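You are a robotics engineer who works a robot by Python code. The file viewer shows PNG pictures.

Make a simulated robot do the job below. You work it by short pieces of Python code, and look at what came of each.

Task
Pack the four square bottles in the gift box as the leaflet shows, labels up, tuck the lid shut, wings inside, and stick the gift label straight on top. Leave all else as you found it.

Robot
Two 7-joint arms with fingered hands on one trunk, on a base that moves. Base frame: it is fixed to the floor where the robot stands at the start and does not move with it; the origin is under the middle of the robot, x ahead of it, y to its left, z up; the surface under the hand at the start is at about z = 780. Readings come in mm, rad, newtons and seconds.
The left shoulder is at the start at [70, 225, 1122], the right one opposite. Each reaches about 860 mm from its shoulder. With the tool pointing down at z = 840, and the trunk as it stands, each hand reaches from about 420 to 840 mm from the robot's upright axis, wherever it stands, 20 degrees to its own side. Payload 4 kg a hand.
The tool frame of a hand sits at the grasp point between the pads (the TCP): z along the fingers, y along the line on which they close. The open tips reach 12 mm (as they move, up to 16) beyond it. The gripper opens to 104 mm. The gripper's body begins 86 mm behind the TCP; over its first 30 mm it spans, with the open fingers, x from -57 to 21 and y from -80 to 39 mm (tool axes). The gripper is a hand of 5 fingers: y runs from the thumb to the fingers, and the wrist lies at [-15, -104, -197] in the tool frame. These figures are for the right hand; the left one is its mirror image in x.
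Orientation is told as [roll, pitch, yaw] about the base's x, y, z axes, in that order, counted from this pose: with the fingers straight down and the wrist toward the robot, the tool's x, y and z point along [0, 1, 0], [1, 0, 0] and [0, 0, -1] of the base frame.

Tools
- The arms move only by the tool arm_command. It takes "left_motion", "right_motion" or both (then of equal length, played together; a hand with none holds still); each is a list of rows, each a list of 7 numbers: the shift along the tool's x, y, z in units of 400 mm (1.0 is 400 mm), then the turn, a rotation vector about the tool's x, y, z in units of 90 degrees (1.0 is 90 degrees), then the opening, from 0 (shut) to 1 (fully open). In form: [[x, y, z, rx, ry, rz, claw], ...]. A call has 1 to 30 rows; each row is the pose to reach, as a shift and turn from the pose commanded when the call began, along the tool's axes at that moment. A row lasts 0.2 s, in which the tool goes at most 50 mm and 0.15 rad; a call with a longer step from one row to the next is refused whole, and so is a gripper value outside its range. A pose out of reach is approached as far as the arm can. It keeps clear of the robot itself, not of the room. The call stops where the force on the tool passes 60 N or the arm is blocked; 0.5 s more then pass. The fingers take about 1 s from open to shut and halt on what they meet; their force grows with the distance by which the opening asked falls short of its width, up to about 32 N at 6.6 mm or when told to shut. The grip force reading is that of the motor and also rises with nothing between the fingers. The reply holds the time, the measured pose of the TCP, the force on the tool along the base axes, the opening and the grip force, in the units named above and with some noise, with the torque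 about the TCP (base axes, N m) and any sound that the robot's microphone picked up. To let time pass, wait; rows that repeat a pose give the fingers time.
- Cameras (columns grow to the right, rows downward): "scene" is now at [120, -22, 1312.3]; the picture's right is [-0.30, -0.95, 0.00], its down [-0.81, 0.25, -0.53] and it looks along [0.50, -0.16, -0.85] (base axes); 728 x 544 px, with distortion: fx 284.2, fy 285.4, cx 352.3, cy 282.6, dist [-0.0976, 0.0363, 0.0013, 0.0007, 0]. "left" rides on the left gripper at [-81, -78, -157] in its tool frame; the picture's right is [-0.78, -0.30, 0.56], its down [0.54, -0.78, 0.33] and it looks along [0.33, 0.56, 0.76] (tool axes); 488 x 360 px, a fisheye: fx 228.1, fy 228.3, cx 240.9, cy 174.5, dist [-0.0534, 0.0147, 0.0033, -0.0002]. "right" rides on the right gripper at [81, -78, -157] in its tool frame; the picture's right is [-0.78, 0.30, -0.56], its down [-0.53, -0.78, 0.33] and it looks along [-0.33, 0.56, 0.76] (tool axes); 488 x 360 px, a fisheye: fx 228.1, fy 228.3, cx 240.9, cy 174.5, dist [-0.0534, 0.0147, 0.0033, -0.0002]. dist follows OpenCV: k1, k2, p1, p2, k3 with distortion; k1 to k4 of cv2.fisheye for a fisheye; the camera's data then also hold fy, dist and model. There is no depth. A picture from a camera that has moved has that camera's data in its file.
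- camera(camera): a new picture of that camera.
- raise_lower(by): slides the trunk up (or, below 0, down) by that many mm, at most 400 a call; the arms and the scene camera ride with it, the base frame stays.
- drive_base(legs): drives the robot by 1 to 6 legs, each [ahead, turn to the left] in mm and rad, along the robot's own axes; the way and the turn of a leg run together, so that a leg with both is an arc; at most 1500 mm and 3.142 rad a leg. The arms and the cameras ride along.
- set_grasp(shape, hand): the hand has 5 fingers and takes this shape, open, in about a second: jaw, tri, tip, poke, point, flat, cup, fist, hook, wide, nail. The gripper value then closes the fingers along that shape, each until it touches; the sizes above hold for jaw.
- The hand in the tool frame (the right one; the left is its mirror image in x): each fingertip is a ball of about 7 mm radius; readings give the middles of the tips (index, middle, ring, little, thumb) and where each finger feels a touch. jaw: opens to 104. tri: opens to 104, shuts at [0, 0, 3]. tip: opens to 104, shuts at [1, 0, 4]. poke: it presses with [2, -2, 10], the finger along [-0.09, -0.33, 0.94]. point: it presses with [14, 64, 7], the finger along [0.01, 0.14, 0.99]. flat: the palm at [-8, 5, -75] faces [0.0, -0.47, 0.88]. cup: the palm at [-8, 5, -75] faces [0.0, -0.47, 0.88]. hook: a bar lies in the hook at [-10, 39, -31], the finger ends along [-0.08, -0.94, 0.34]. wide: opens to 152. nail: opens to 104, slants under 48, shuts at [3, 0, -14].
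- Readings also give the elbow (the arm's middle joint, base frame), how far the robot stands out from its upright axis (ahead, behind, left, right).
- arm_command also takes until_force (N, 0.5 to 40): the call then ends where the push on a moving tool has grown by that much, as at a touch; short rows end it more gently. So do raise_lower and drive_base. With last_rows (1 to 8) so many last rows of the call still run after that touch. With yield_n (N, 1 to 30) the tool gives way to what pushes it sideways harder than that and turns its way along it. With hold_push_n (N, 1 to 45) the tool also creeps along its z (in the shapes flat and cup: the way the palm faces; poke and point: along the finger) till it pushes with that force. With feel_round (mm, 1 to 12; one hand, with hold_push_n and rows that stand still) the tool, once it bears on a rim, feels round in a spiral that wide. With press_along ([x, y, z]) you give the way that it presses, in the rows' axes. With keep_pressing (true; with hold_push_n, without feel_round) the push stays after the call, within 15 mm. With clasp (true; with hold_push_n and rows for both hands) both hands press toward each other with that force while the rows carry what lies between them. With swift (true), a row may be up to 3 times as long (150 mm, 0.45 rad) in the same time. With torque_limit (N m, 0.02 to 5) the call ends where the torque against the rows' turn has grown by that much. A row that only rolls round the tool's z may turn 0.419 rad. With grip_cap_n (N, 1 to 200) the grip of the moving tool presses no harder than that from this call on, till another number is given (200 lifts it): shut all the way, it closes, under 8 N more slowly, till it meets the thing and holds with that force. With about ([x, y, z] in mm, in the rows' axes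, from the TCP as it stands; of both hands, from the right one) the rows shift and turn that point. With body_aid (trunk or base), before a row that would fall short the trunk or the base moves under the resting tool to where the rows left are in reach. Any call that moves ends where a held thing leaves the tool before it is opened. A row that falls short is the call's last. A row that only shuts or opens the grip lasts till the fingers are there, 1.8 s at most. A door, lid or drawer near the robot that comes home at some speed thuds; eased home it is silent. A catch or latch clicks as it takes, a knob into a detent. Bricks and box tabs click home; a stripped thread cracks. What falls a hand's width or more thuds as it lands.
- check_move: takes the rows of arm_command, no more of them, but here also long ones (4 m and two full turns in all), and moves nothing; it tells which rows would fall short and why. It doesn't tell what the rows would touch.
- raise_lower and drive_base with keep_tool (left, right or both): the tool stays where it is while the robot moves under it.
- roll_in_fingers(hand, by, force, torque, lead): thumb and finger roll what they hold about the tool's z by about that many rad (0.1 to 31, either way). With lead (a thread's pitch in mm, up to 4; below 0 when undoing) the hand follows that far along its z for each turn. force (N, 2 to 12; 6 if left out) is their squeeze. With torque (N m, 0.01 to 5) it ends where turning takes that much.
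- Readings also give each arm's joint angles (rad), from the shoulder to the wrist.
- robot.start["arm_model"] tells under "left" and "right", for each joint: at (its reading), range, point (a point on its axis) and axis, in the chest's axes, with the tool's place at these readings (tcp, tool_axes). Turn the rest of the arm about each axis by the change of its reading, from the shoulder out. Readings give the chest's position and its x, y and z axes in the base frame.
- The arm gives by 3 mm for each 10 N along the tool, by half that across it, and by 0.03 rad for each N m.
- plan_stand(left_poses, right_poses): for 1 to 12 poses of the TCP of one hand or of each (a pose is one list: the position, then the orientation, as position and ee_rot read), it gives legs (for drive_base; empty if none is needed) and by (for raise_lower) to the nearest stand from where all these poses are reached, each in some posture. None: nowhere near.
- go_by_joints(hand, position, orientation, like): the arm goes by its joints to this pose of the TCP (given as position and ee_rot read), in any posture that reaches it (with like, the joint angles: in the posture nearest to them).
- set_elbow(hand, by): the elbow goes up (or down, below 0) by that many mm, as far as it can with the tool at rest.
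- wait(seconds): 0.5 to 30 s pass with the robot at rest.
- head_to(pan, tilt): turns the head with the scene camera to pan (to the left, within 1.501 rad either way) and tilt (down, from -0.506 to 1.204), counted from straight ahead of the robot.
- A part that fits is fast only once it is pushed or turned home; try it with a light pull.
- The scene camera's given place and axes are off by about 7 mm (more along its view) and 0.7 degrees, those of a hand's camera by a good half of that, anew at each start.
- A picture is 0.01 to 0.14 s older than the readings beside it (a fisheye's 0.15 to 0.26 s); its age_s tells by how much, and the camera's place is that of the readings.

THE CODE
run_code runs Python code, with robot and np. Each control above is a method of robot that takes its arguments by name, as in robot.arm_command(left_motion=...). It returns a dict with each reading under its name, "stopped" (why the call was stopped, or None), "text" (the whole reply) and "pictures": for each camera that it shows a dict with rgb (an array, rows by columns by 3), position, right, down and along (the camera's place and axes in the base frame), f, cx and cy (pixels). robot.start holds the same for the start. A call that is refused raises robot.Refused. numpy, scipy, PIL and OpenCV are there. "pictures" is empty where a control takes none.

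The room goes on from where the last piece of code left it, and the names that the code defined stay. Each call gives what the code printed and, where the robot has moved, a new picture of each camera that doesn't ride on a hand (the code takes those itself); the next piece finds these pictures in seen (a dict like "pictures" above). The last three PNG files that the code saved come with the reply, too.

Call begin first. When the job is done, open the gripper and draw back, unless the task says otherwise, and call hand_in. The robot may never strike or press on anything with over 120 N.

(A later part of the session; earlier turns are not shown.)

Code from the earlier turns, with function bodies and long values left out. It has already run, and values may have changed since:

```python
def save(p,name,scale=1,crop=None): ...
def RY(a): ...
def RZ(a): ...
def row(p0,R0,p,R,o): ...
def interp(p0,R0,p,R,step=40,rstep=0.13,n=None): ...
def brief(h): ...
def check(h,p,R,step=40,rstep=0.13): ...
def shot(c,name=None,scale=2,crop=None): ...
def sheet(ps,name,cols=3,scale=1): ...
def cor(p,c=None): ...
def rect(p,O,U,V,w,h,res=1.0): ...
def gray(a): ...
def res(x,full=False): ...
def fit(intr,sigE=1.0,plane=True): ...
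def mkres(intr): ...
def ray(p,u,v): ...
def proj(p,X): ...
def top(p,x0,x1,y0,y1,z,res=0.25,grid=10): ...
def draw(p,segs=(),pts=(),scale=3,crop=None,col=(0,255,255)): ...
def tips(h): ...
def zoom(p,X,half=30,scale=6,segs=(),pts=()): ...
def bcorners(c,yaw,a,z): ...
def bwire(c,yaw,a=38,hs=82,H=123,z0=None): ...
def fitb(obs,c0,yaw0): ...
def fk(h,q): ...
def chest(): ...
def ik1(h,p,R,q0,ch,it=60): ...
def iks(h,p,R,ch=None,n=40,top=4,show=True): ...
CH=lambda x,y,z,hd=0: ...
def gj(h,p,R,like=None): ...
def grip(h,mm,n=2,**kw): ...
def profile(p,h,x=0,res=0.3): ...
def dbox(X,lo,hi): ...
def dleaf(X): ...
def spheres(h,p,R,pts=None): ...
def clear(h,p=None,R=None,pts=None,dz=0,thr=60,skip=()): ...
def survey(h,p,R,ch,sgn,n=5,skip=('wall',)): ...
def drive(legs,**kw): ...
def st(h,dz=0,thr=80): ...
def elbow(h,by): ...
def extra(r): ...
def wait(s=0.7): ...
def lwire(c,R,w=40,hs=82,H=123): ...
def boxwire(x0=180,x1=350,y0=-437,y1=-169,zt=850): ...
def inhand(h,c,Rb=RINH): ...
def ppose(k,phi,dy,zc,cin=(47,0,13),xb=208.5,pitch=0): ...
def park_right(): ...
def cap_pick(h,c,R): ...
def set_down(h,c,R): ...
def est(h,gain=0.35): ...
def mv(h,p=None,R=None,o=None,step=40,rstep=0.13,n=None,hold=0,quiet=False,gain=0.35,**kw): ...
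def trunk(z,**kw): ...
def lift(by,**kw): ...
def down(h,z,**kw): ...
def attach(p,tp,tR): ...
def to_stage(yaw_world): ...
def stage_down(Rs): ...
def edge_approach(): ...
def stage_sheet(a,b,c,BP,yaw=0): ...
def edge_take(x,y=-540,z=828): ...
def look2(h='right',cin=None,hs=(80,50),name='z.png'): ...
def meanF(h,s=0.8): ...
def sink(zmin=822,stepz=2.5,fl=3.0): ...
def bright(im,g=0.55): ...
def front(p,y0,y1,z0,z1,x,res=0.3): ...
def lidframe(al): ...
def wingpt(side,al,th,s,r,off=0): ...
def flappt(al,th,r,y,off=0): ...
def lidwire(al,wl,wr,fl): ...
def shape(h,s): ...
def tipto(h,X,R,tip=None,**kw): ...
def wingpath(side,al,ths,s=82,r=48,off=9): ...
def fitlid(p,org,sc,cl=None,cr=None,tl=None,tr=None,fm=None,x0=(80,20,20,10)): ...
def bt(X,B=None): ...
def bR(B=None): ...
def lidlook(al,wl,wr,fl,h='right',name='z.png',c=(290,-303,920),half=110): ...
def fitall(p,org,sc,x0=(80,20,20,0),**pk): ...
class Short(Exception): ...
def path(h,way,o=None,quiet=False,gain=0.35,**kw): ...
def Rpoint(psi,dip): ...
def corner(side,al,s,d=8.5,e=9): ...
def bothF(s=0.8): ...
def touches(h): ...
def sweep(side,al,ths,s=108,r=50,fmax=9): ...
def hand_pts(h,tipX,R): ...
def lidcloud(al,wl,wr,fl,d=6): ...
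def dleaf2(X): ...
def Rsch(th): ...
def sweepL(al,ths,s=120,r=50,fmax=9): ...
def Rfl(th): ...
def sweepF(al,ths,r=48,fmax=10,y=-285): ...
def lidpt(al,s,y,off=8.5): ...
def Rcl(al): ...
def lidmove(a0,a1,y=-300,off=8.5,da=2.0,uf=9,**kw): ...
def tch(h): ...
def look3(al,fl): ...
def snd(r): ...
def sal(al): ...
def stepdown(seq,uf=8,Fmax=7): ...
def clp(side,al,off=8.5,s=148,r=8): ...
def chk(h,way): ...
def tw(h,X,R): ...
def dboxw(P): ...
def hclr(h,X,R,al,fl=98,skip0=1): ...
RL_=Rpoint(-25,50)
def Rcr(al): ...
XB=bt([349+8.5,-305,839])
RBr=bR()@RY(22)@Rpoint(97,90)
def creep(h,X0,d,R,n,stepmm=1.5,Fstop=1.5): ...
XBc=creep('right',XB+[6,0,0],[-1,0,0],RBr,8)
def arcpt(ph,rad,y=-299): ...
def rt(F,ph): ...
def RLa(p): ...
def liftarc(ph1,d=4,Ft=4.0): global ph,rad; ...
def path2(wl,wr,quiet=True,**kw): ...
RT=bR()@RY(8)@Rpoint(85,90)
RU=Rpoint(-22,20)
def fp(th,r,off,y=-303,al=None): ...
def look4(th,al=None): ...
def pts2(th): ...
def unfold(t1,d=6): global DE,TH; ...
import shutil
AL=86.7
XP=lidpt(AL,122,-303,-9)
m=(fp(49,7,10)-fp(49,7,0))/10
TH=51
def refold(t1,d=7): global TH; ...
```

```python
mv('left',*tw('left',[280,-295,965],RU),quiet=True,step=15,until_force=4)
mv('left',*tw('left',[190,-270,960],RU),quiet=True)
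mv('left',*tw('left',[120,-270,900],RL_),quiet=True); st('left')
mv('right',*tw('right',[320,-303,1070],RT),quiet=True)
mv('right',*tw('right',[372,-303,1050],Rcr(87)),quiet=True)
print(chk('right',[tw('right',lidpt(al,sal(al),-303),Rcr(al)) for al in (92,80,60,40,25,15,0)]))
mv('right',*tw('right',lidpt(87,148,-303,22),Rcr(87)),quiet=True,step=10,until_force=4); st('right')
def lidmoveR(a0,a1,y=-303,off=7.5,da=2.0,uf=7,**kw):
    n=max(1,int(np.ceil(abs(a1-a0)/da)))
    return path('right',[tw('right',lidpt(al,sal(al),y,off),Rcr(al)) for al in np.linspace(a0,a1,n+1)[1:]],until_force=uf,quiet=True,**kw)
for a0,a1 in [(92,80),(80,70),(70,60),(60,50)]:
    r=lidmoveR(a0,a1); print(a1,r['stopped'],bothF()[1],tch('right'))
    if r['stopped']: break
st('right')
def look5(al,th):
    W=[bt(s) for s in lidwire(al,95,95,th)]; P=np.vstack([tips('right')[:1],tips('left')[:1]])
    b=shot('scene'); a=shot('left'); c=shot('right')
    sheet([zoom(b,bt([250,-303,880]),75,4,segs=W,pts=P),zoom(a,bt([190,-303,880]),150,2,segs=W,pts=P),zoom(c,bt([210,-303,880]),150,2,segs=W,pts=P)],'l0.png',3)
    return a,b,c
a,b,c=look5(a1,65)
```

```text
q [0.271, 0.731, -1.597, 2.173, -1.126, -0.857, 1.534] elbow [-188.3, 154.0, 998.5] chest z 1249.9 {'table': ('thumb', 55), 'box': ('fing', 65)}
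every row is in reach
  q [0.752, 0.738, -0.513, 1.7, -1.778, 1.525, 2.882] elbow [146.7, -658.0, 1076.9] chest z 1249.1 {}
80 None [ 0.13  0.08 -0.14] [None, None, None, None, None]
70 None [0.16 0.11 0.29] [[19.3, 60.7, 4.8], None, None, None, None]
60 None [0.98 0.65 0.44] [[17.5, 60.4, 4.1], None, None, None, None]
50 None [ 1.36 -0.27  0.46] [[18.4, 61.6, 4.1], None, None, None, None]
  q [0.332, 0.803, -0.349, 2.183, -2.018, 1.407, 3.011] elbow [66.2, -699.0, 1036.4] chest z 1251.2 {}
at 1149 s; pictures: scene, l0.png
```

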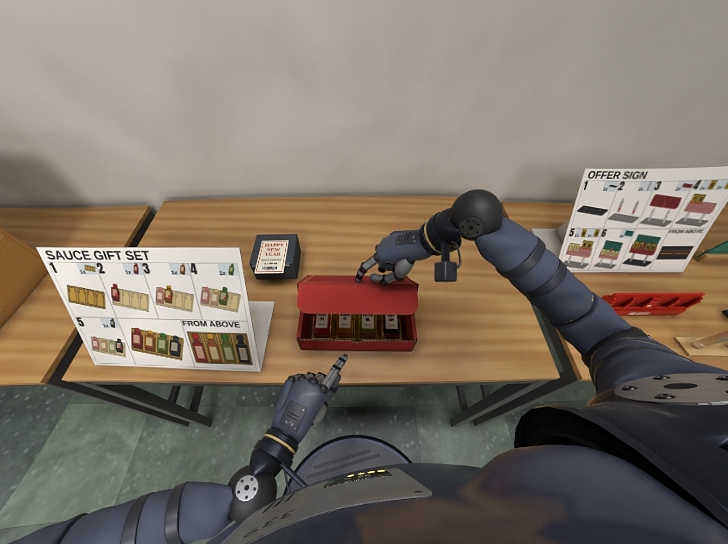

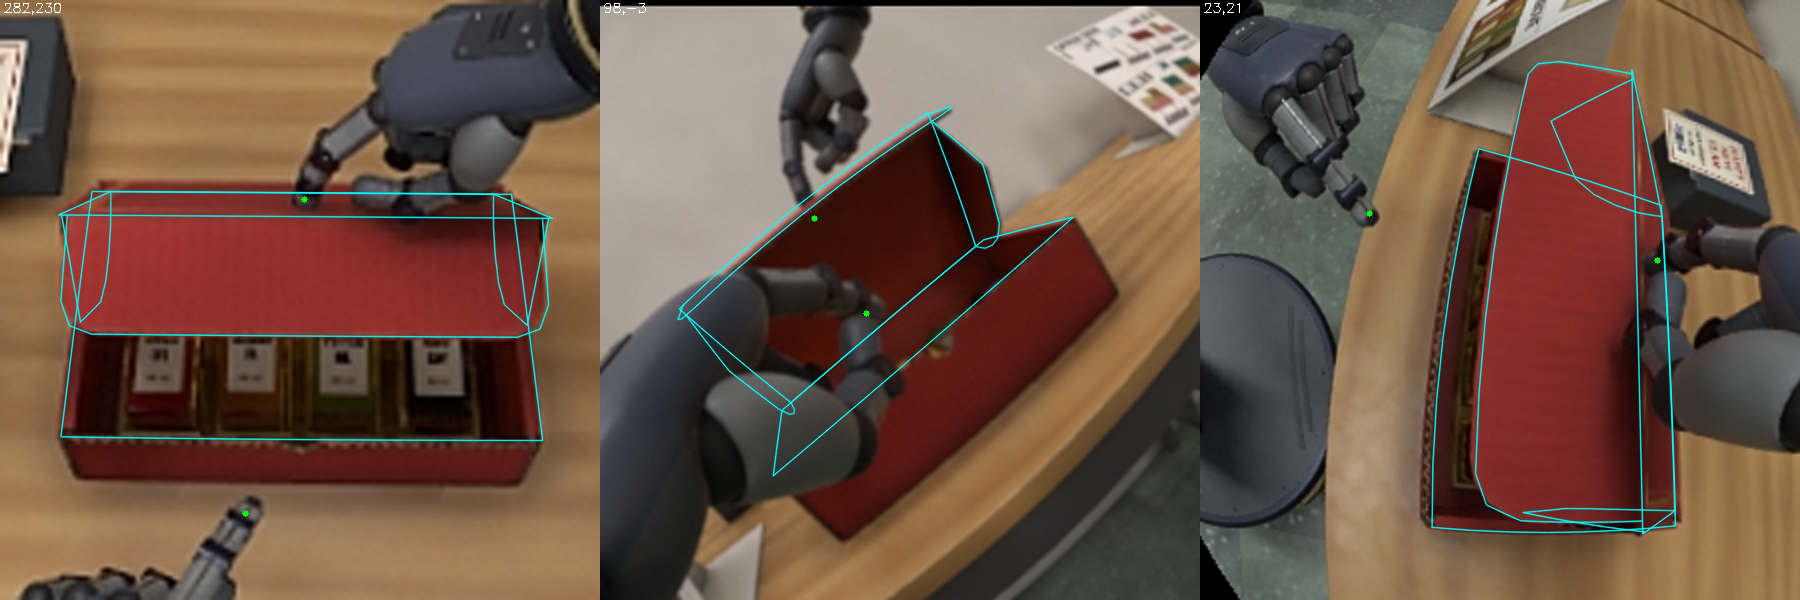

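```python
def Rcr(al): return bR()@RY(14*np.clip((al-40)/55,0,1))@Rpoint(np.interp(al,[20,50],[50,68]),90)
for a0,a1 in [(50,42),(42,34),(34,26),(26,20),(20,16)]:
    r=lidmoveR(a0,a1); print(a1,r['stopped'],bothF()[1],tch('right'))
    if r['stopped']: break
st('right')
a,b,c=look5(a1,65); shutil.copy('l0.png','l1.png')
for a0,a1 in [(16,20),(20,23),(23,26),(26,29),(29,32),(32,38)]:
    r=lidmoveR(a0,a1); print(a1,r['stopped'],bothF(0.5)[1],tch('right'))
a,b,c=look5(27,65)
```

```text
42 None [0.72 0.08 0.88] [[16.8, 61.6, 4.9], None, None, None, None]
34 None [0.82 0.31 1.44] [[17.6, 61.4, 4.7], None, None, None, None]
26 None [ 0.4  -0.59  0.88] [[16.4, 61.9, 5.4], None, None, None, None]
20 None [0.86 0.38 1.06] [[15.1, 61.0, 6.5], None, None, None, None]
16 None [1.07 0.19 1.08] [[15.0, 61.0, 6.4], None, None, None, None]
  q [-0.169, 0.297, -0.12, 2.395, -2.672, 1.524, 2.944] elbow [-94.7, -596.5, 932.6] chest z 1249.8 {'box': ('fing', 30)}
20 None [-0.3  -0.01  0.73] [[15.4, 60.6, 6.4], None, None, None, None]
23 None [ 0.44 -0.09  0.59] [[15.3, 60.8, 6.2], None, None, None, None]
26 None [ 0.63 -0.18  0.75] [[15.5, 61.0, 5.7], None, None, None, None]
29 None [ 0.42 -0.1   0.54] [[15.8, 60.6, 5.9], None, None, None, None]
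32 None [-0.09  0.37  0.12] [[16.6, 60.8, 6.0], None, None, None, None]
38 None [0.15 0.15 0.07] [None, None, None, None, None]
at 1168 s; pictures: scene, l1.png, l0.png
```

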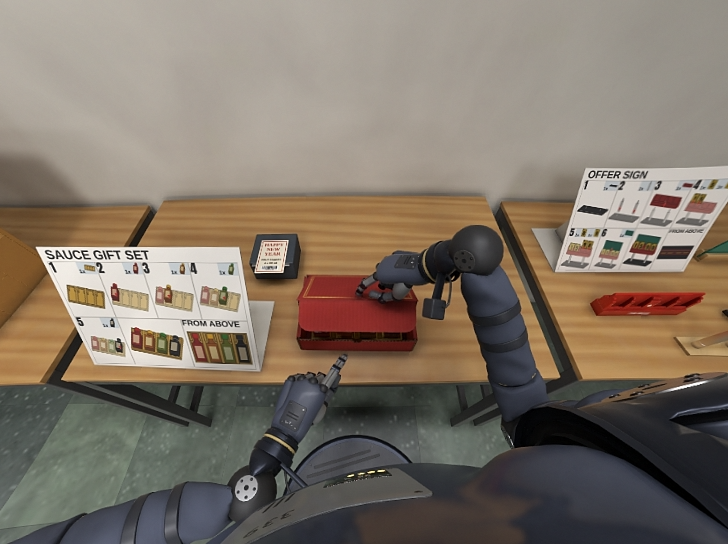

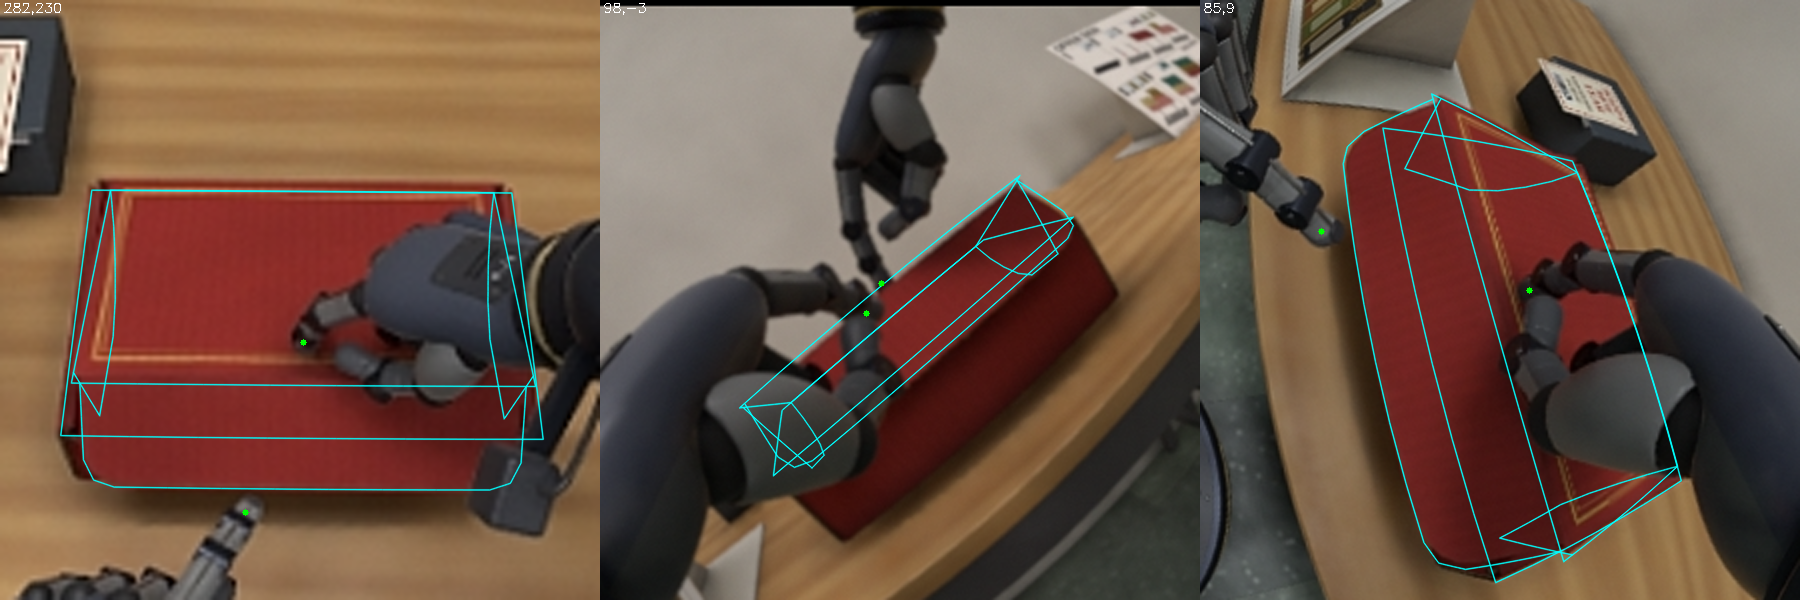

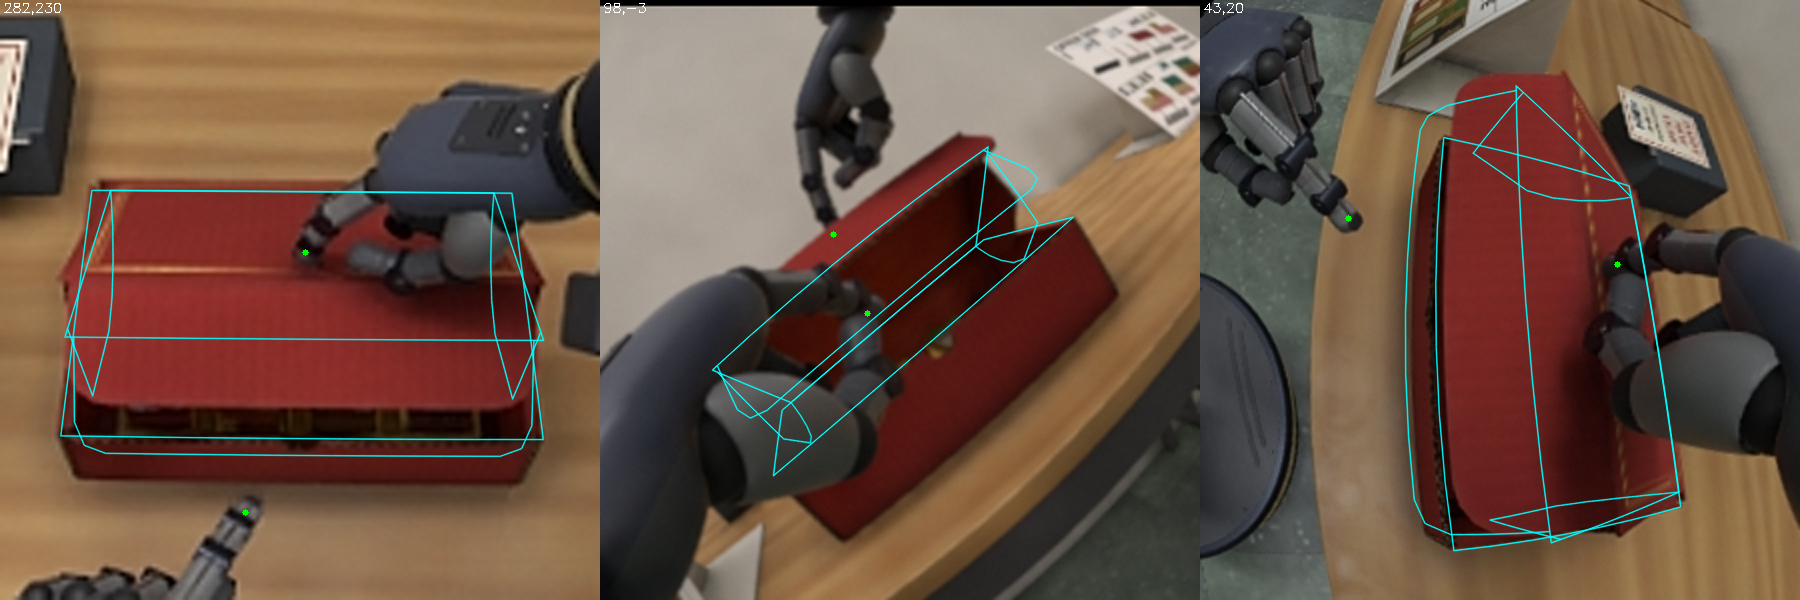

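```python
mv('right',*tw('right',[280,-330,1010],Rcr(45)),quiet=True)
mv('right',*tw('right',XB+[20,-20,120],RBr),quiet=True)
mv('right',*tw('right',XB+[18,0,40],RBr),quiet=True); st('right')
b=shot('scene'); c=shot('right'); a=shot('left')
W=[bt(s) for s in lidwire(37,95,95,65)]
sheet([zoom(b,bt([250,-303,880]),73,6,segs=W),zoom(b,bt([250,-303,880]),73,6)],'l0.png',2)
save(c['rgb'],'l1.png',2)
sheet([zoom(c,bt([320,-350,860]),110,4,segs=W),zoom(a,bt([200,-350,880]),110,4,segs=W)],'l2.png',2)
```

```text
q [0.909, 0.391, -0.522, 0.724, -1.747, 1.714, 1.909] elbow [189.9, -545.3, 1073.6] chest z 1250.4 {'lid': ('fing', 28), 'table': ('thumb', 75), 'box': ('fing', 31)}
at 1173 s; pictures: scene, l0.png, l1.png, l2.png
```

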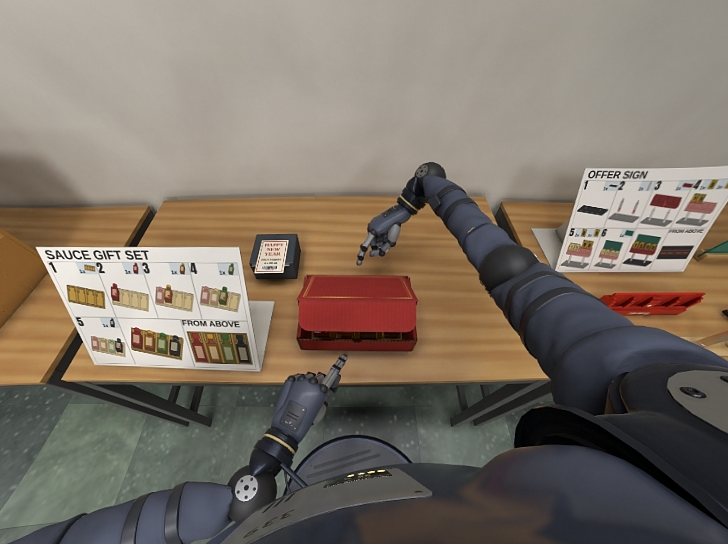

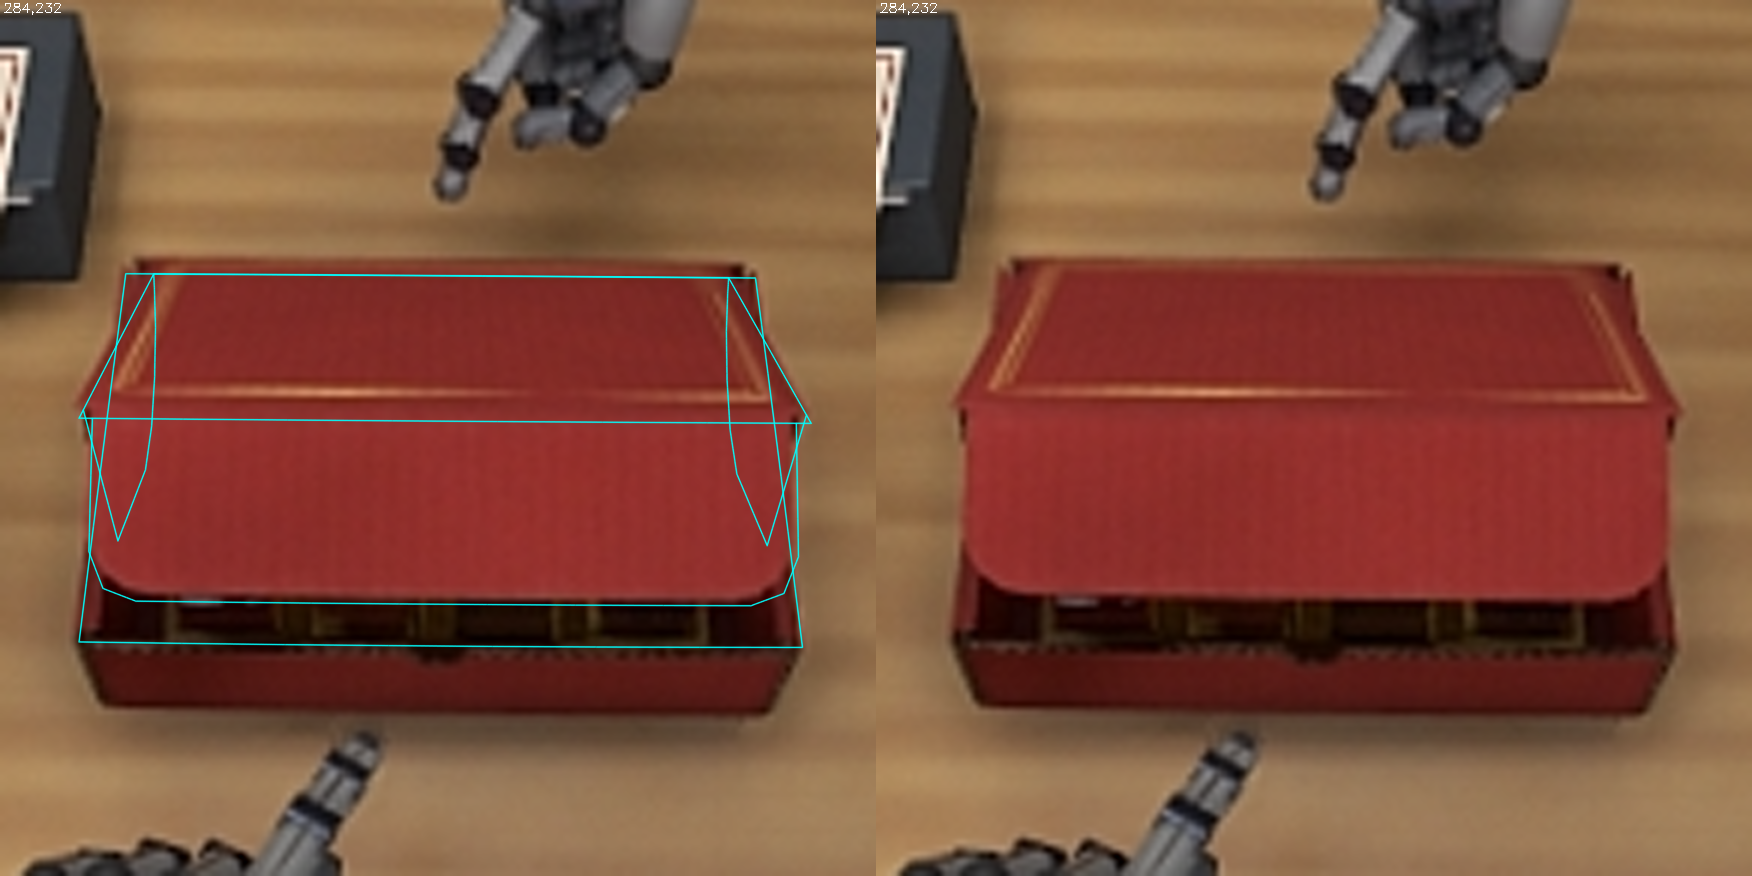

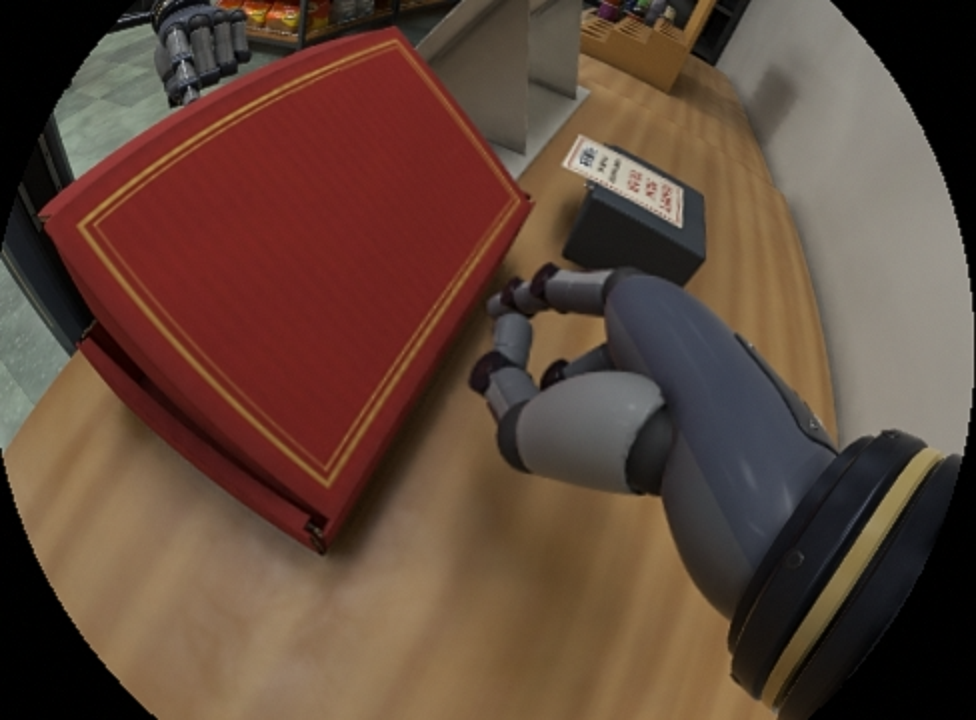

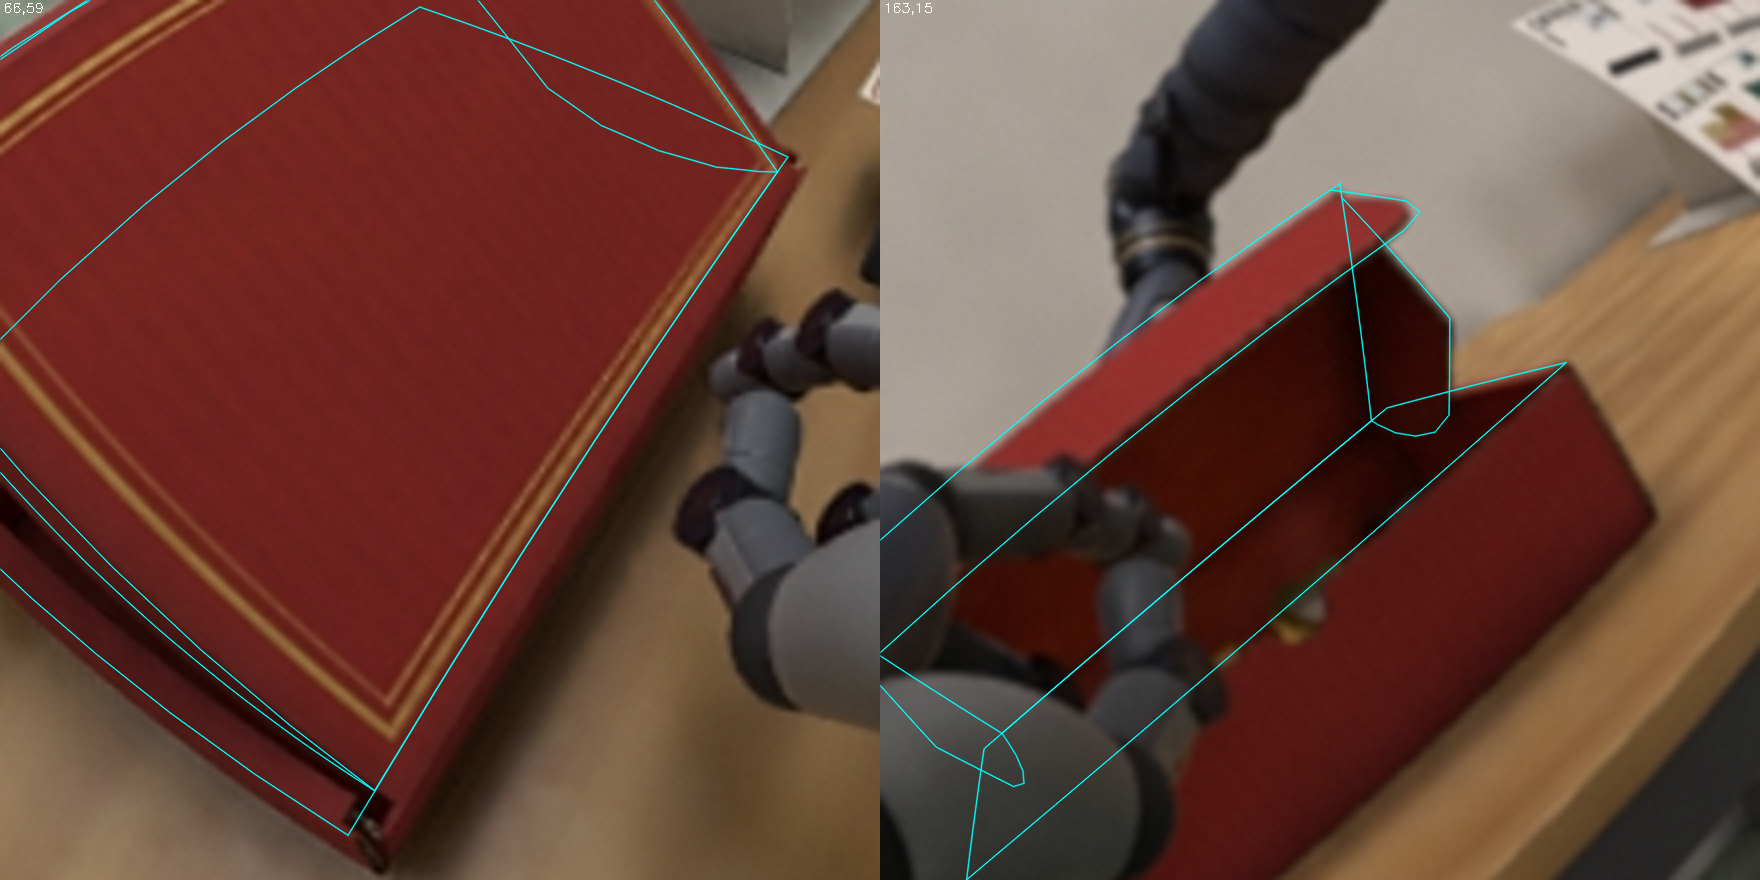

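```python
mv('right',*tw('right',XB+[16,0,0],RBr),quiet=True,until_force=4,step=10)
XBc2=creep('right',XB+[10,0,0],[-1,0,0],RBr,10,1.2)
print(XBc2-XBc)
HX=349+(XBc2-XBc)[0]*70/59
print('HX',HX)
b=shot('scene'); c=shot('right'); a=shot('left')
W=[bt(s) for s in lidwire(37,95,95,65)]
sheet([zoom(b,bt([250,-303,880]),73,6,segs=W),zoom(a,bt([200,-350,880]),73,6,segs=W)],'l0.png',2)
sheet([zoom(c,bt([345,-430,830]),55,8),zoom(c,bt([185,-430,830]),55,8)],'l2.png',2)
```

```text
right contact [ 361.1 -303.3  839. ] [ 362.7 -304.   838. ] [[17.5, 67.3, 5.1], None, None, None, None] [ 0.07  0.2  -0.35]
[5.2 0.  0. ]
HX 355.1694915254237
at 1180 s; pictures: scene, l0.png, l2.png
```

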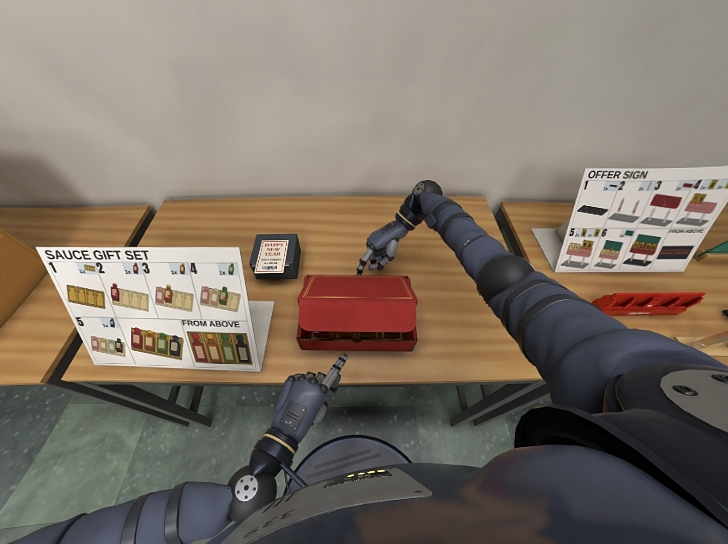

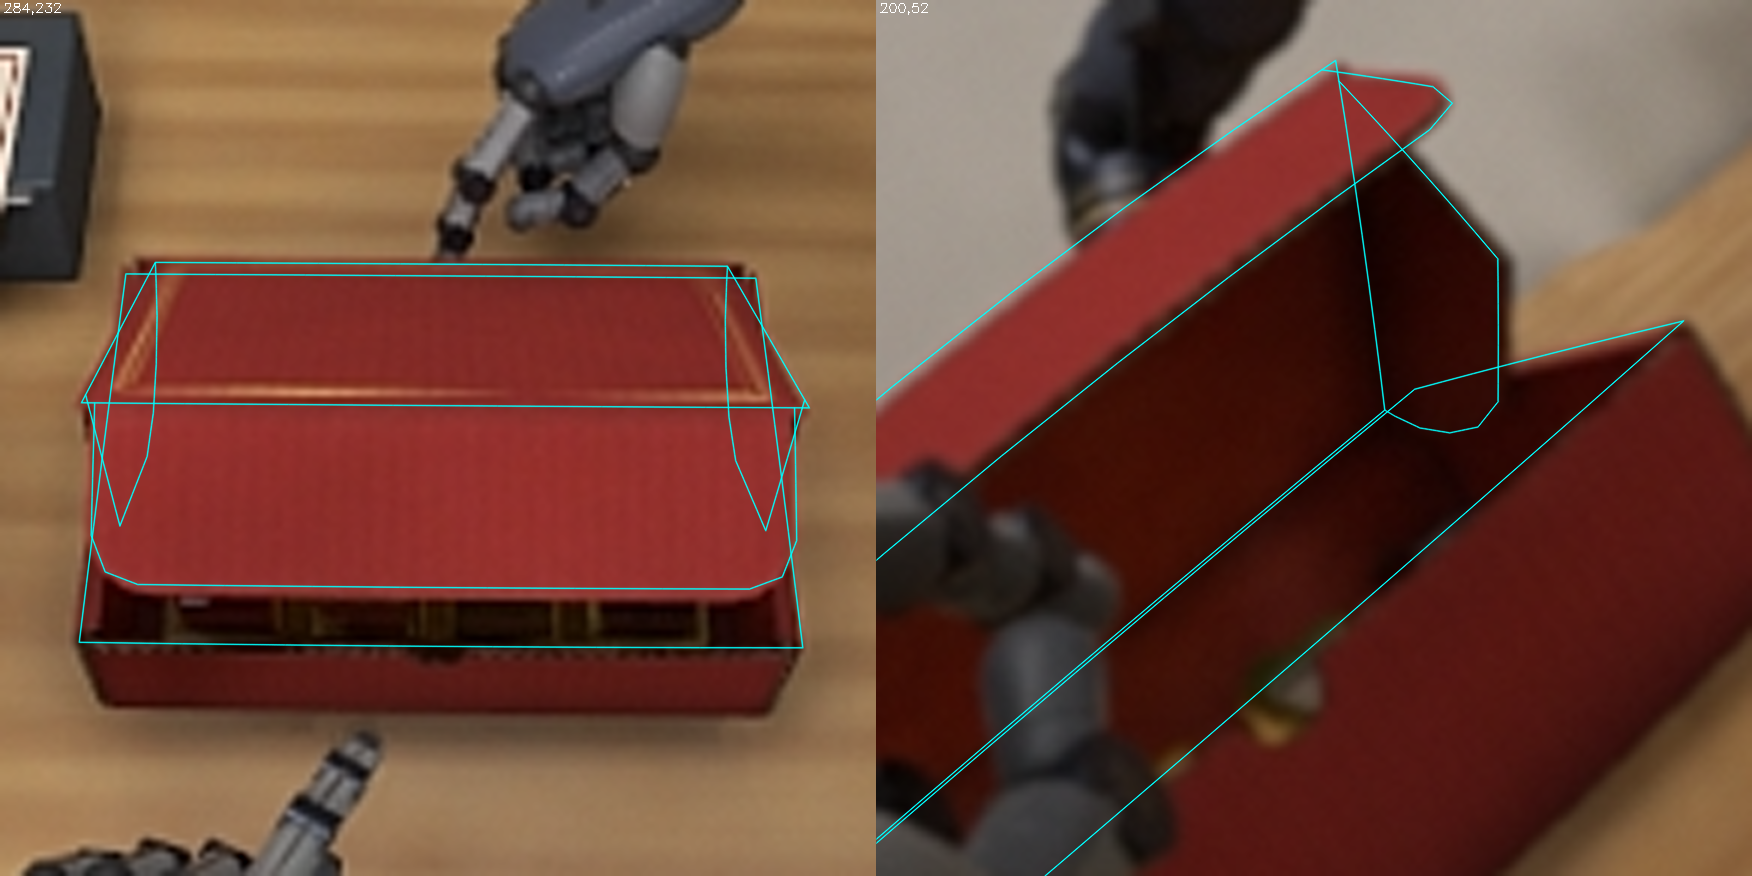

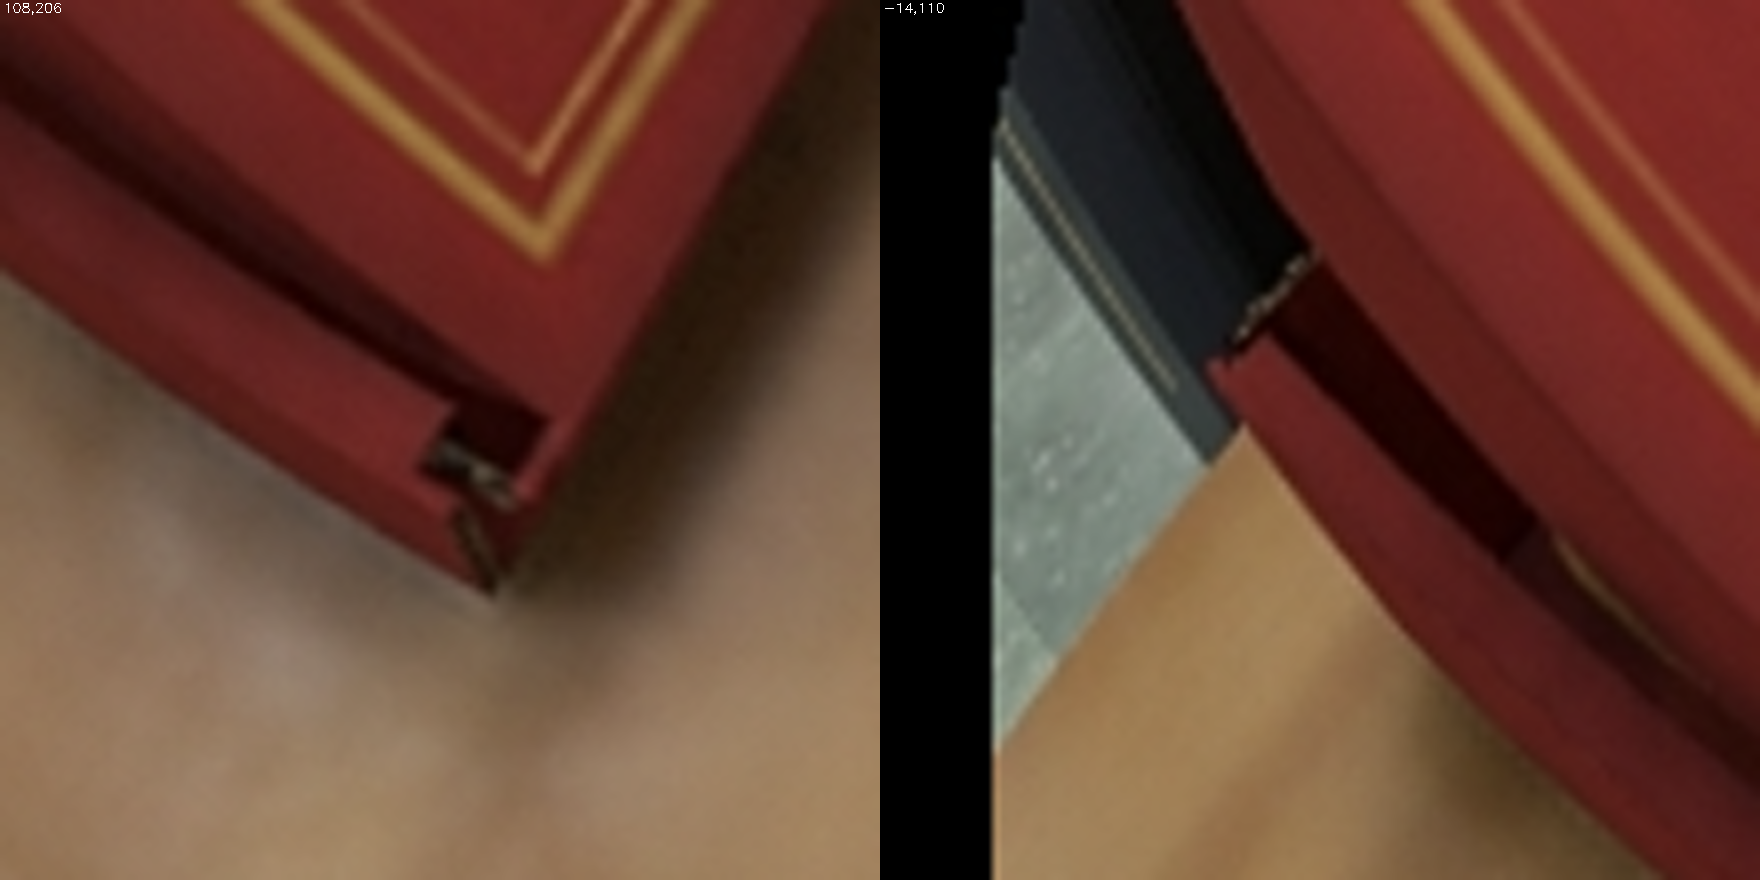

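```python
HX=353.8
def fq(al,th,r,off=8.0,y=-303): return bt(flappt(al,th,r,y,off))
print([hclr('left',fq(al,th,r),RL_,al,th) for al,th,r in [(36.5,65,48),(24.5,85,44),(24.5,99,42),(17,97,42)]])
mv('left',*tw('left',[135,-295,945],RL_),quiet=True)
mv('left',*tw('left',fq(36.5,65,47,22),RL_),quiet=True,step=10,until_force=4)
m=(fq(36.5,65,47,10)-fq(36.5,65,47,0))/10
X=creep('left',fq(36.5,65,47,14),-m,RL_,10,1.5)
print('off',(X-fq(36.5,65,47,0))@m)
def look6(al,th):
    W=[bt(s) for s in lidwire(al,95,95,th)]; P=np.vstack([tips('right')[:1],tips('left')[:1]])
    b=shot('scene'); a=shot('left'); c=shot('right')
    sheet([zoom(b,bt([250,-303,880]),73,6,segs=W,pts=P),zoom(a,bt([190,-345,870]),110,4,segs=W,pts=P)[:876,:876]],'l0.png',2)
    return a,b,c
a,b,c=look6(36.5,65)
```

```text
[(25, 9), (32, 9), (32, 9), (32, 9)]
left contact [ 173.4 -298.5  935.1] [ 172.3 -297.9  931.4] [[-12.8, 60.7, 6.7], None, None, None, None] [-0.22  0.57  0.49]
off 11.00000000000003
at 1187 s; pictures: scene, l0.png
```

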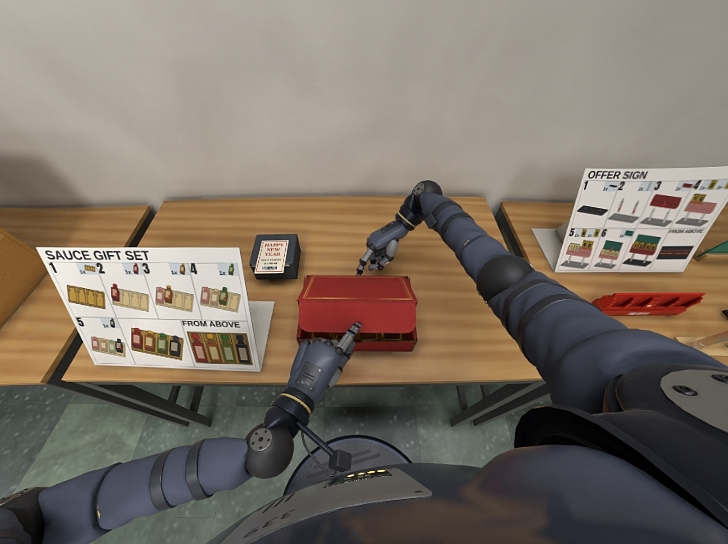

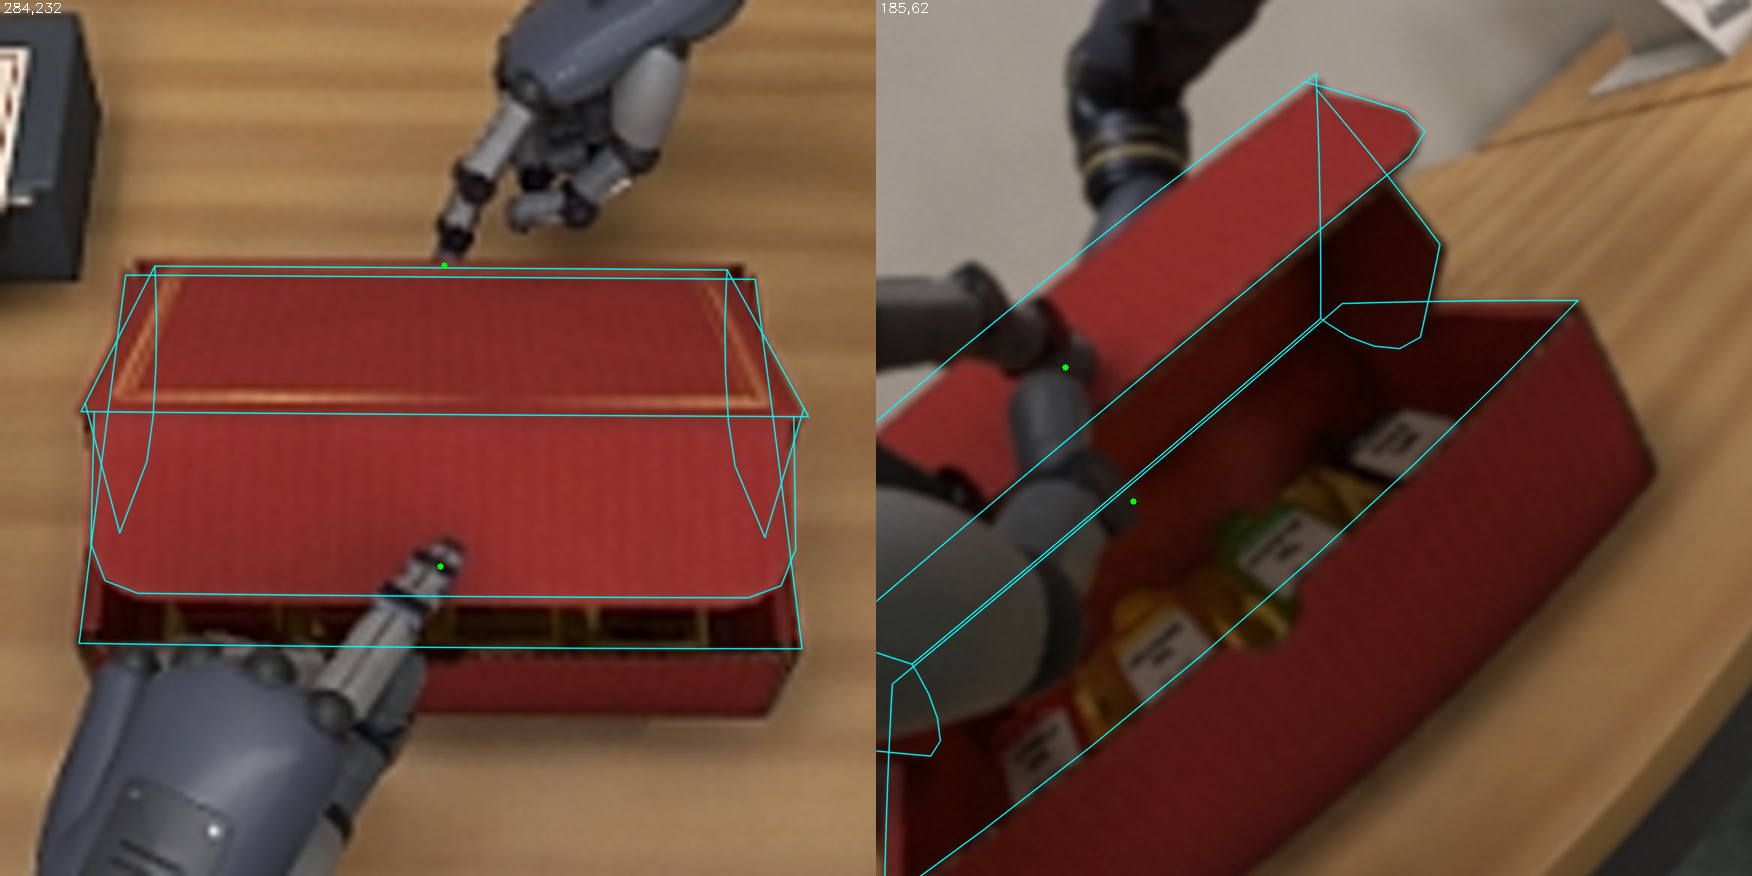

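```python
TK=[36.5,65.,47.]
def tuck(al,th,r_,off=10,n=4):
    global TK
    T1=np.array([al,th,r_],float); T0=np.array(TK)
    r=path('left',[tw('left',fq(*(T0+(T1-T0)*t),off),RL_) for t in np.arange(1,n+1)/n],quiet=True,until_force=7); TK=list(T1)
    FL,FR=bothF(0.8); m=(fq(al,th,r_,10)-fq(al,th,r_,0))/10; d=(fq(al,th,10,0)-fq(al,th,0,0))/10
    print(TK,'n',round(FL@m,2),'t',round(FL@d,2),'FR',FR,tips('left')[0].round(1),tch('left')[0],r['stopped'],snd(r))
    return r
for q in [(33,71,46),(29.5,78,45),(27,85,44),(26,91,43)]:
    r=tuck(*q)
    if r['stopped']: break
a,b,c=look6(TK[0],TK[1])
```

```text
[np.float64(33.0), np.float64(71.0), np.float64(46.0)] n 0.33 t 0.05 FR [ 2.09 -0.09 -0.35] [ 172.4 -298.2  916.7] [-12.3, 61.2, 6.0] None []
[np.float64(29.5), np.float64(78.0), np.float64(45.0)] n 1.17 t 0.19 FR [ 2.04 -0.4  -0.6 ] [ 168.9 -298.5  901.2] [-12.6, 63.6, 5.1] None []
[np.float64(27.0), np.float64(85.0), np.float64(44.0)] n 2.66 t 0.19 FR [ 2.49 -0.05 -0.29] [ 172.7 -298.1  890.2] [-11.1, 69.6, 4.7] None []
[np.float64(26.0), np.float64(91.0), np.float64(43.0)] n 3.76 t 0.57 FR [ 2.42  0.1  -0.28] [ 176.2 -297.8  887.2] [-10.1, 69.0, 4.3] None []
at 1195 s; pictures: scene, l0.png
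```

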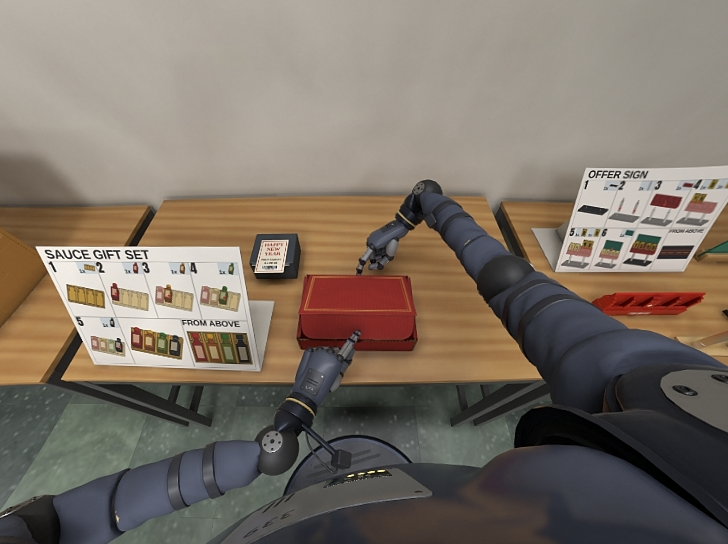

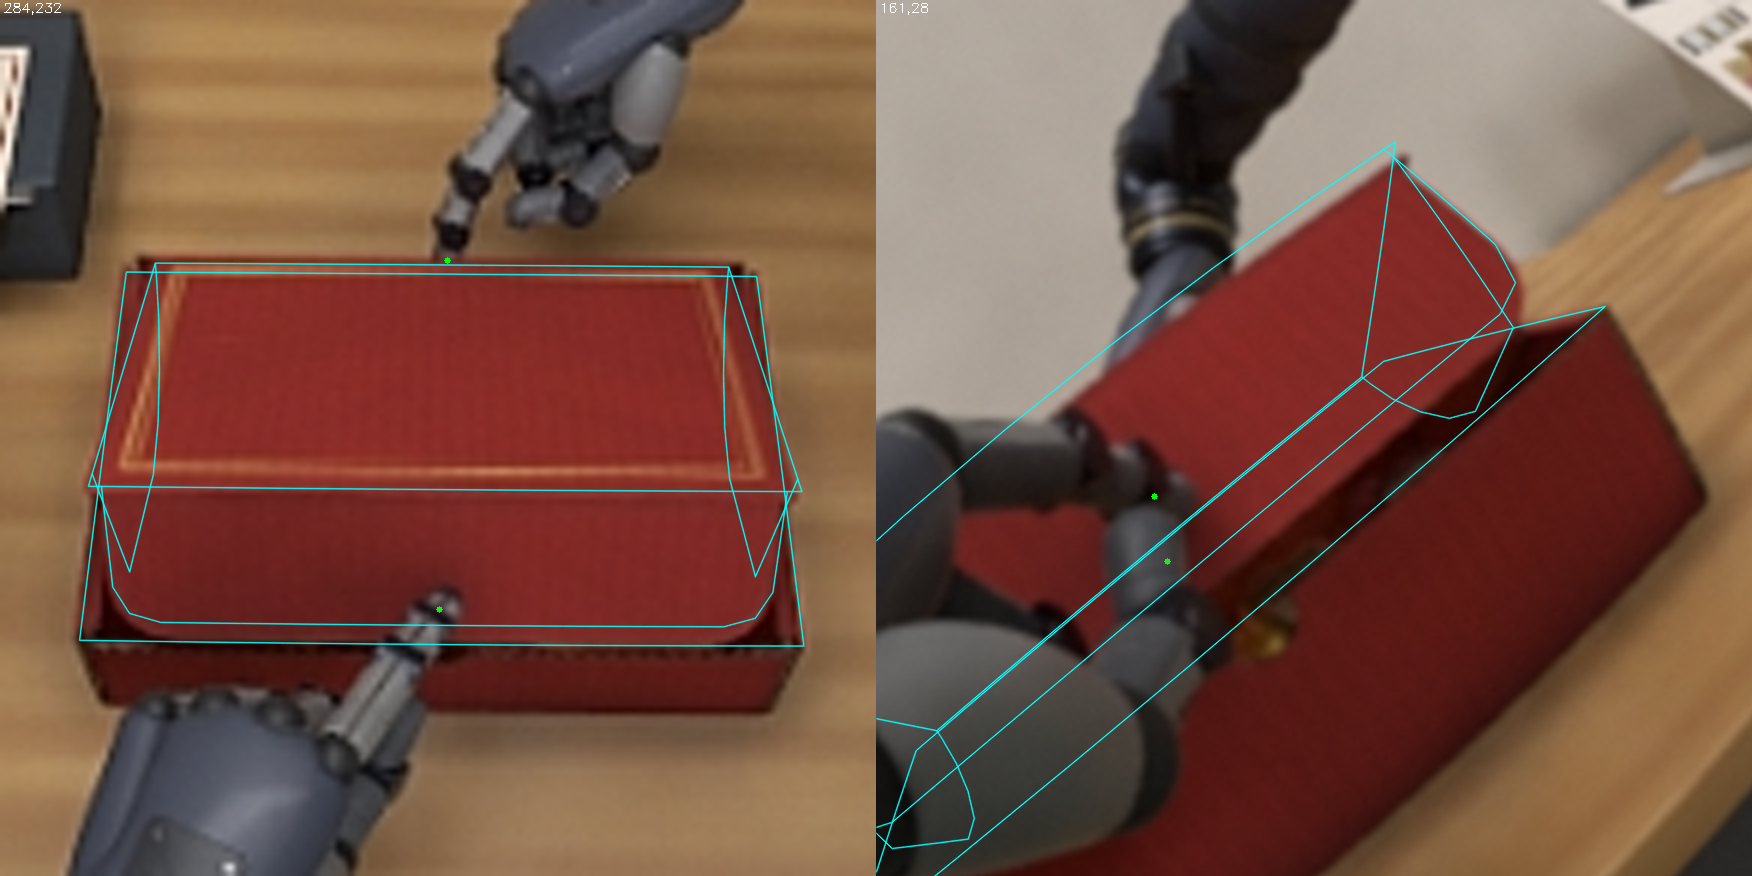

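```python
for q in [(26,94.5,42.3),(26,98,41.7)]:
    r=tuck(*q,n=2)
    if r['stopped']: break
a,b,c=look6(24.3,97)
```

```text
[np.float64(26.0), np.float64(94.5), np.float64(42.3)] n 3.93 t 0.14 FR [ 2.61 -0.38  0.12] [ 179.1 -296.8  884. ] [-11.7, 69.0, 5.0] None []
[np.float64(26.0), np.float64(98.0), np.float64(41.7)] n 3.81 t -0.04 FR [ 3.14 -1.02 -0.02] [ 181.1 -297.8  883.3] [-9.8, 69.0, 5.4] None []
at 1199 s; pictures: scene, l0.png
```

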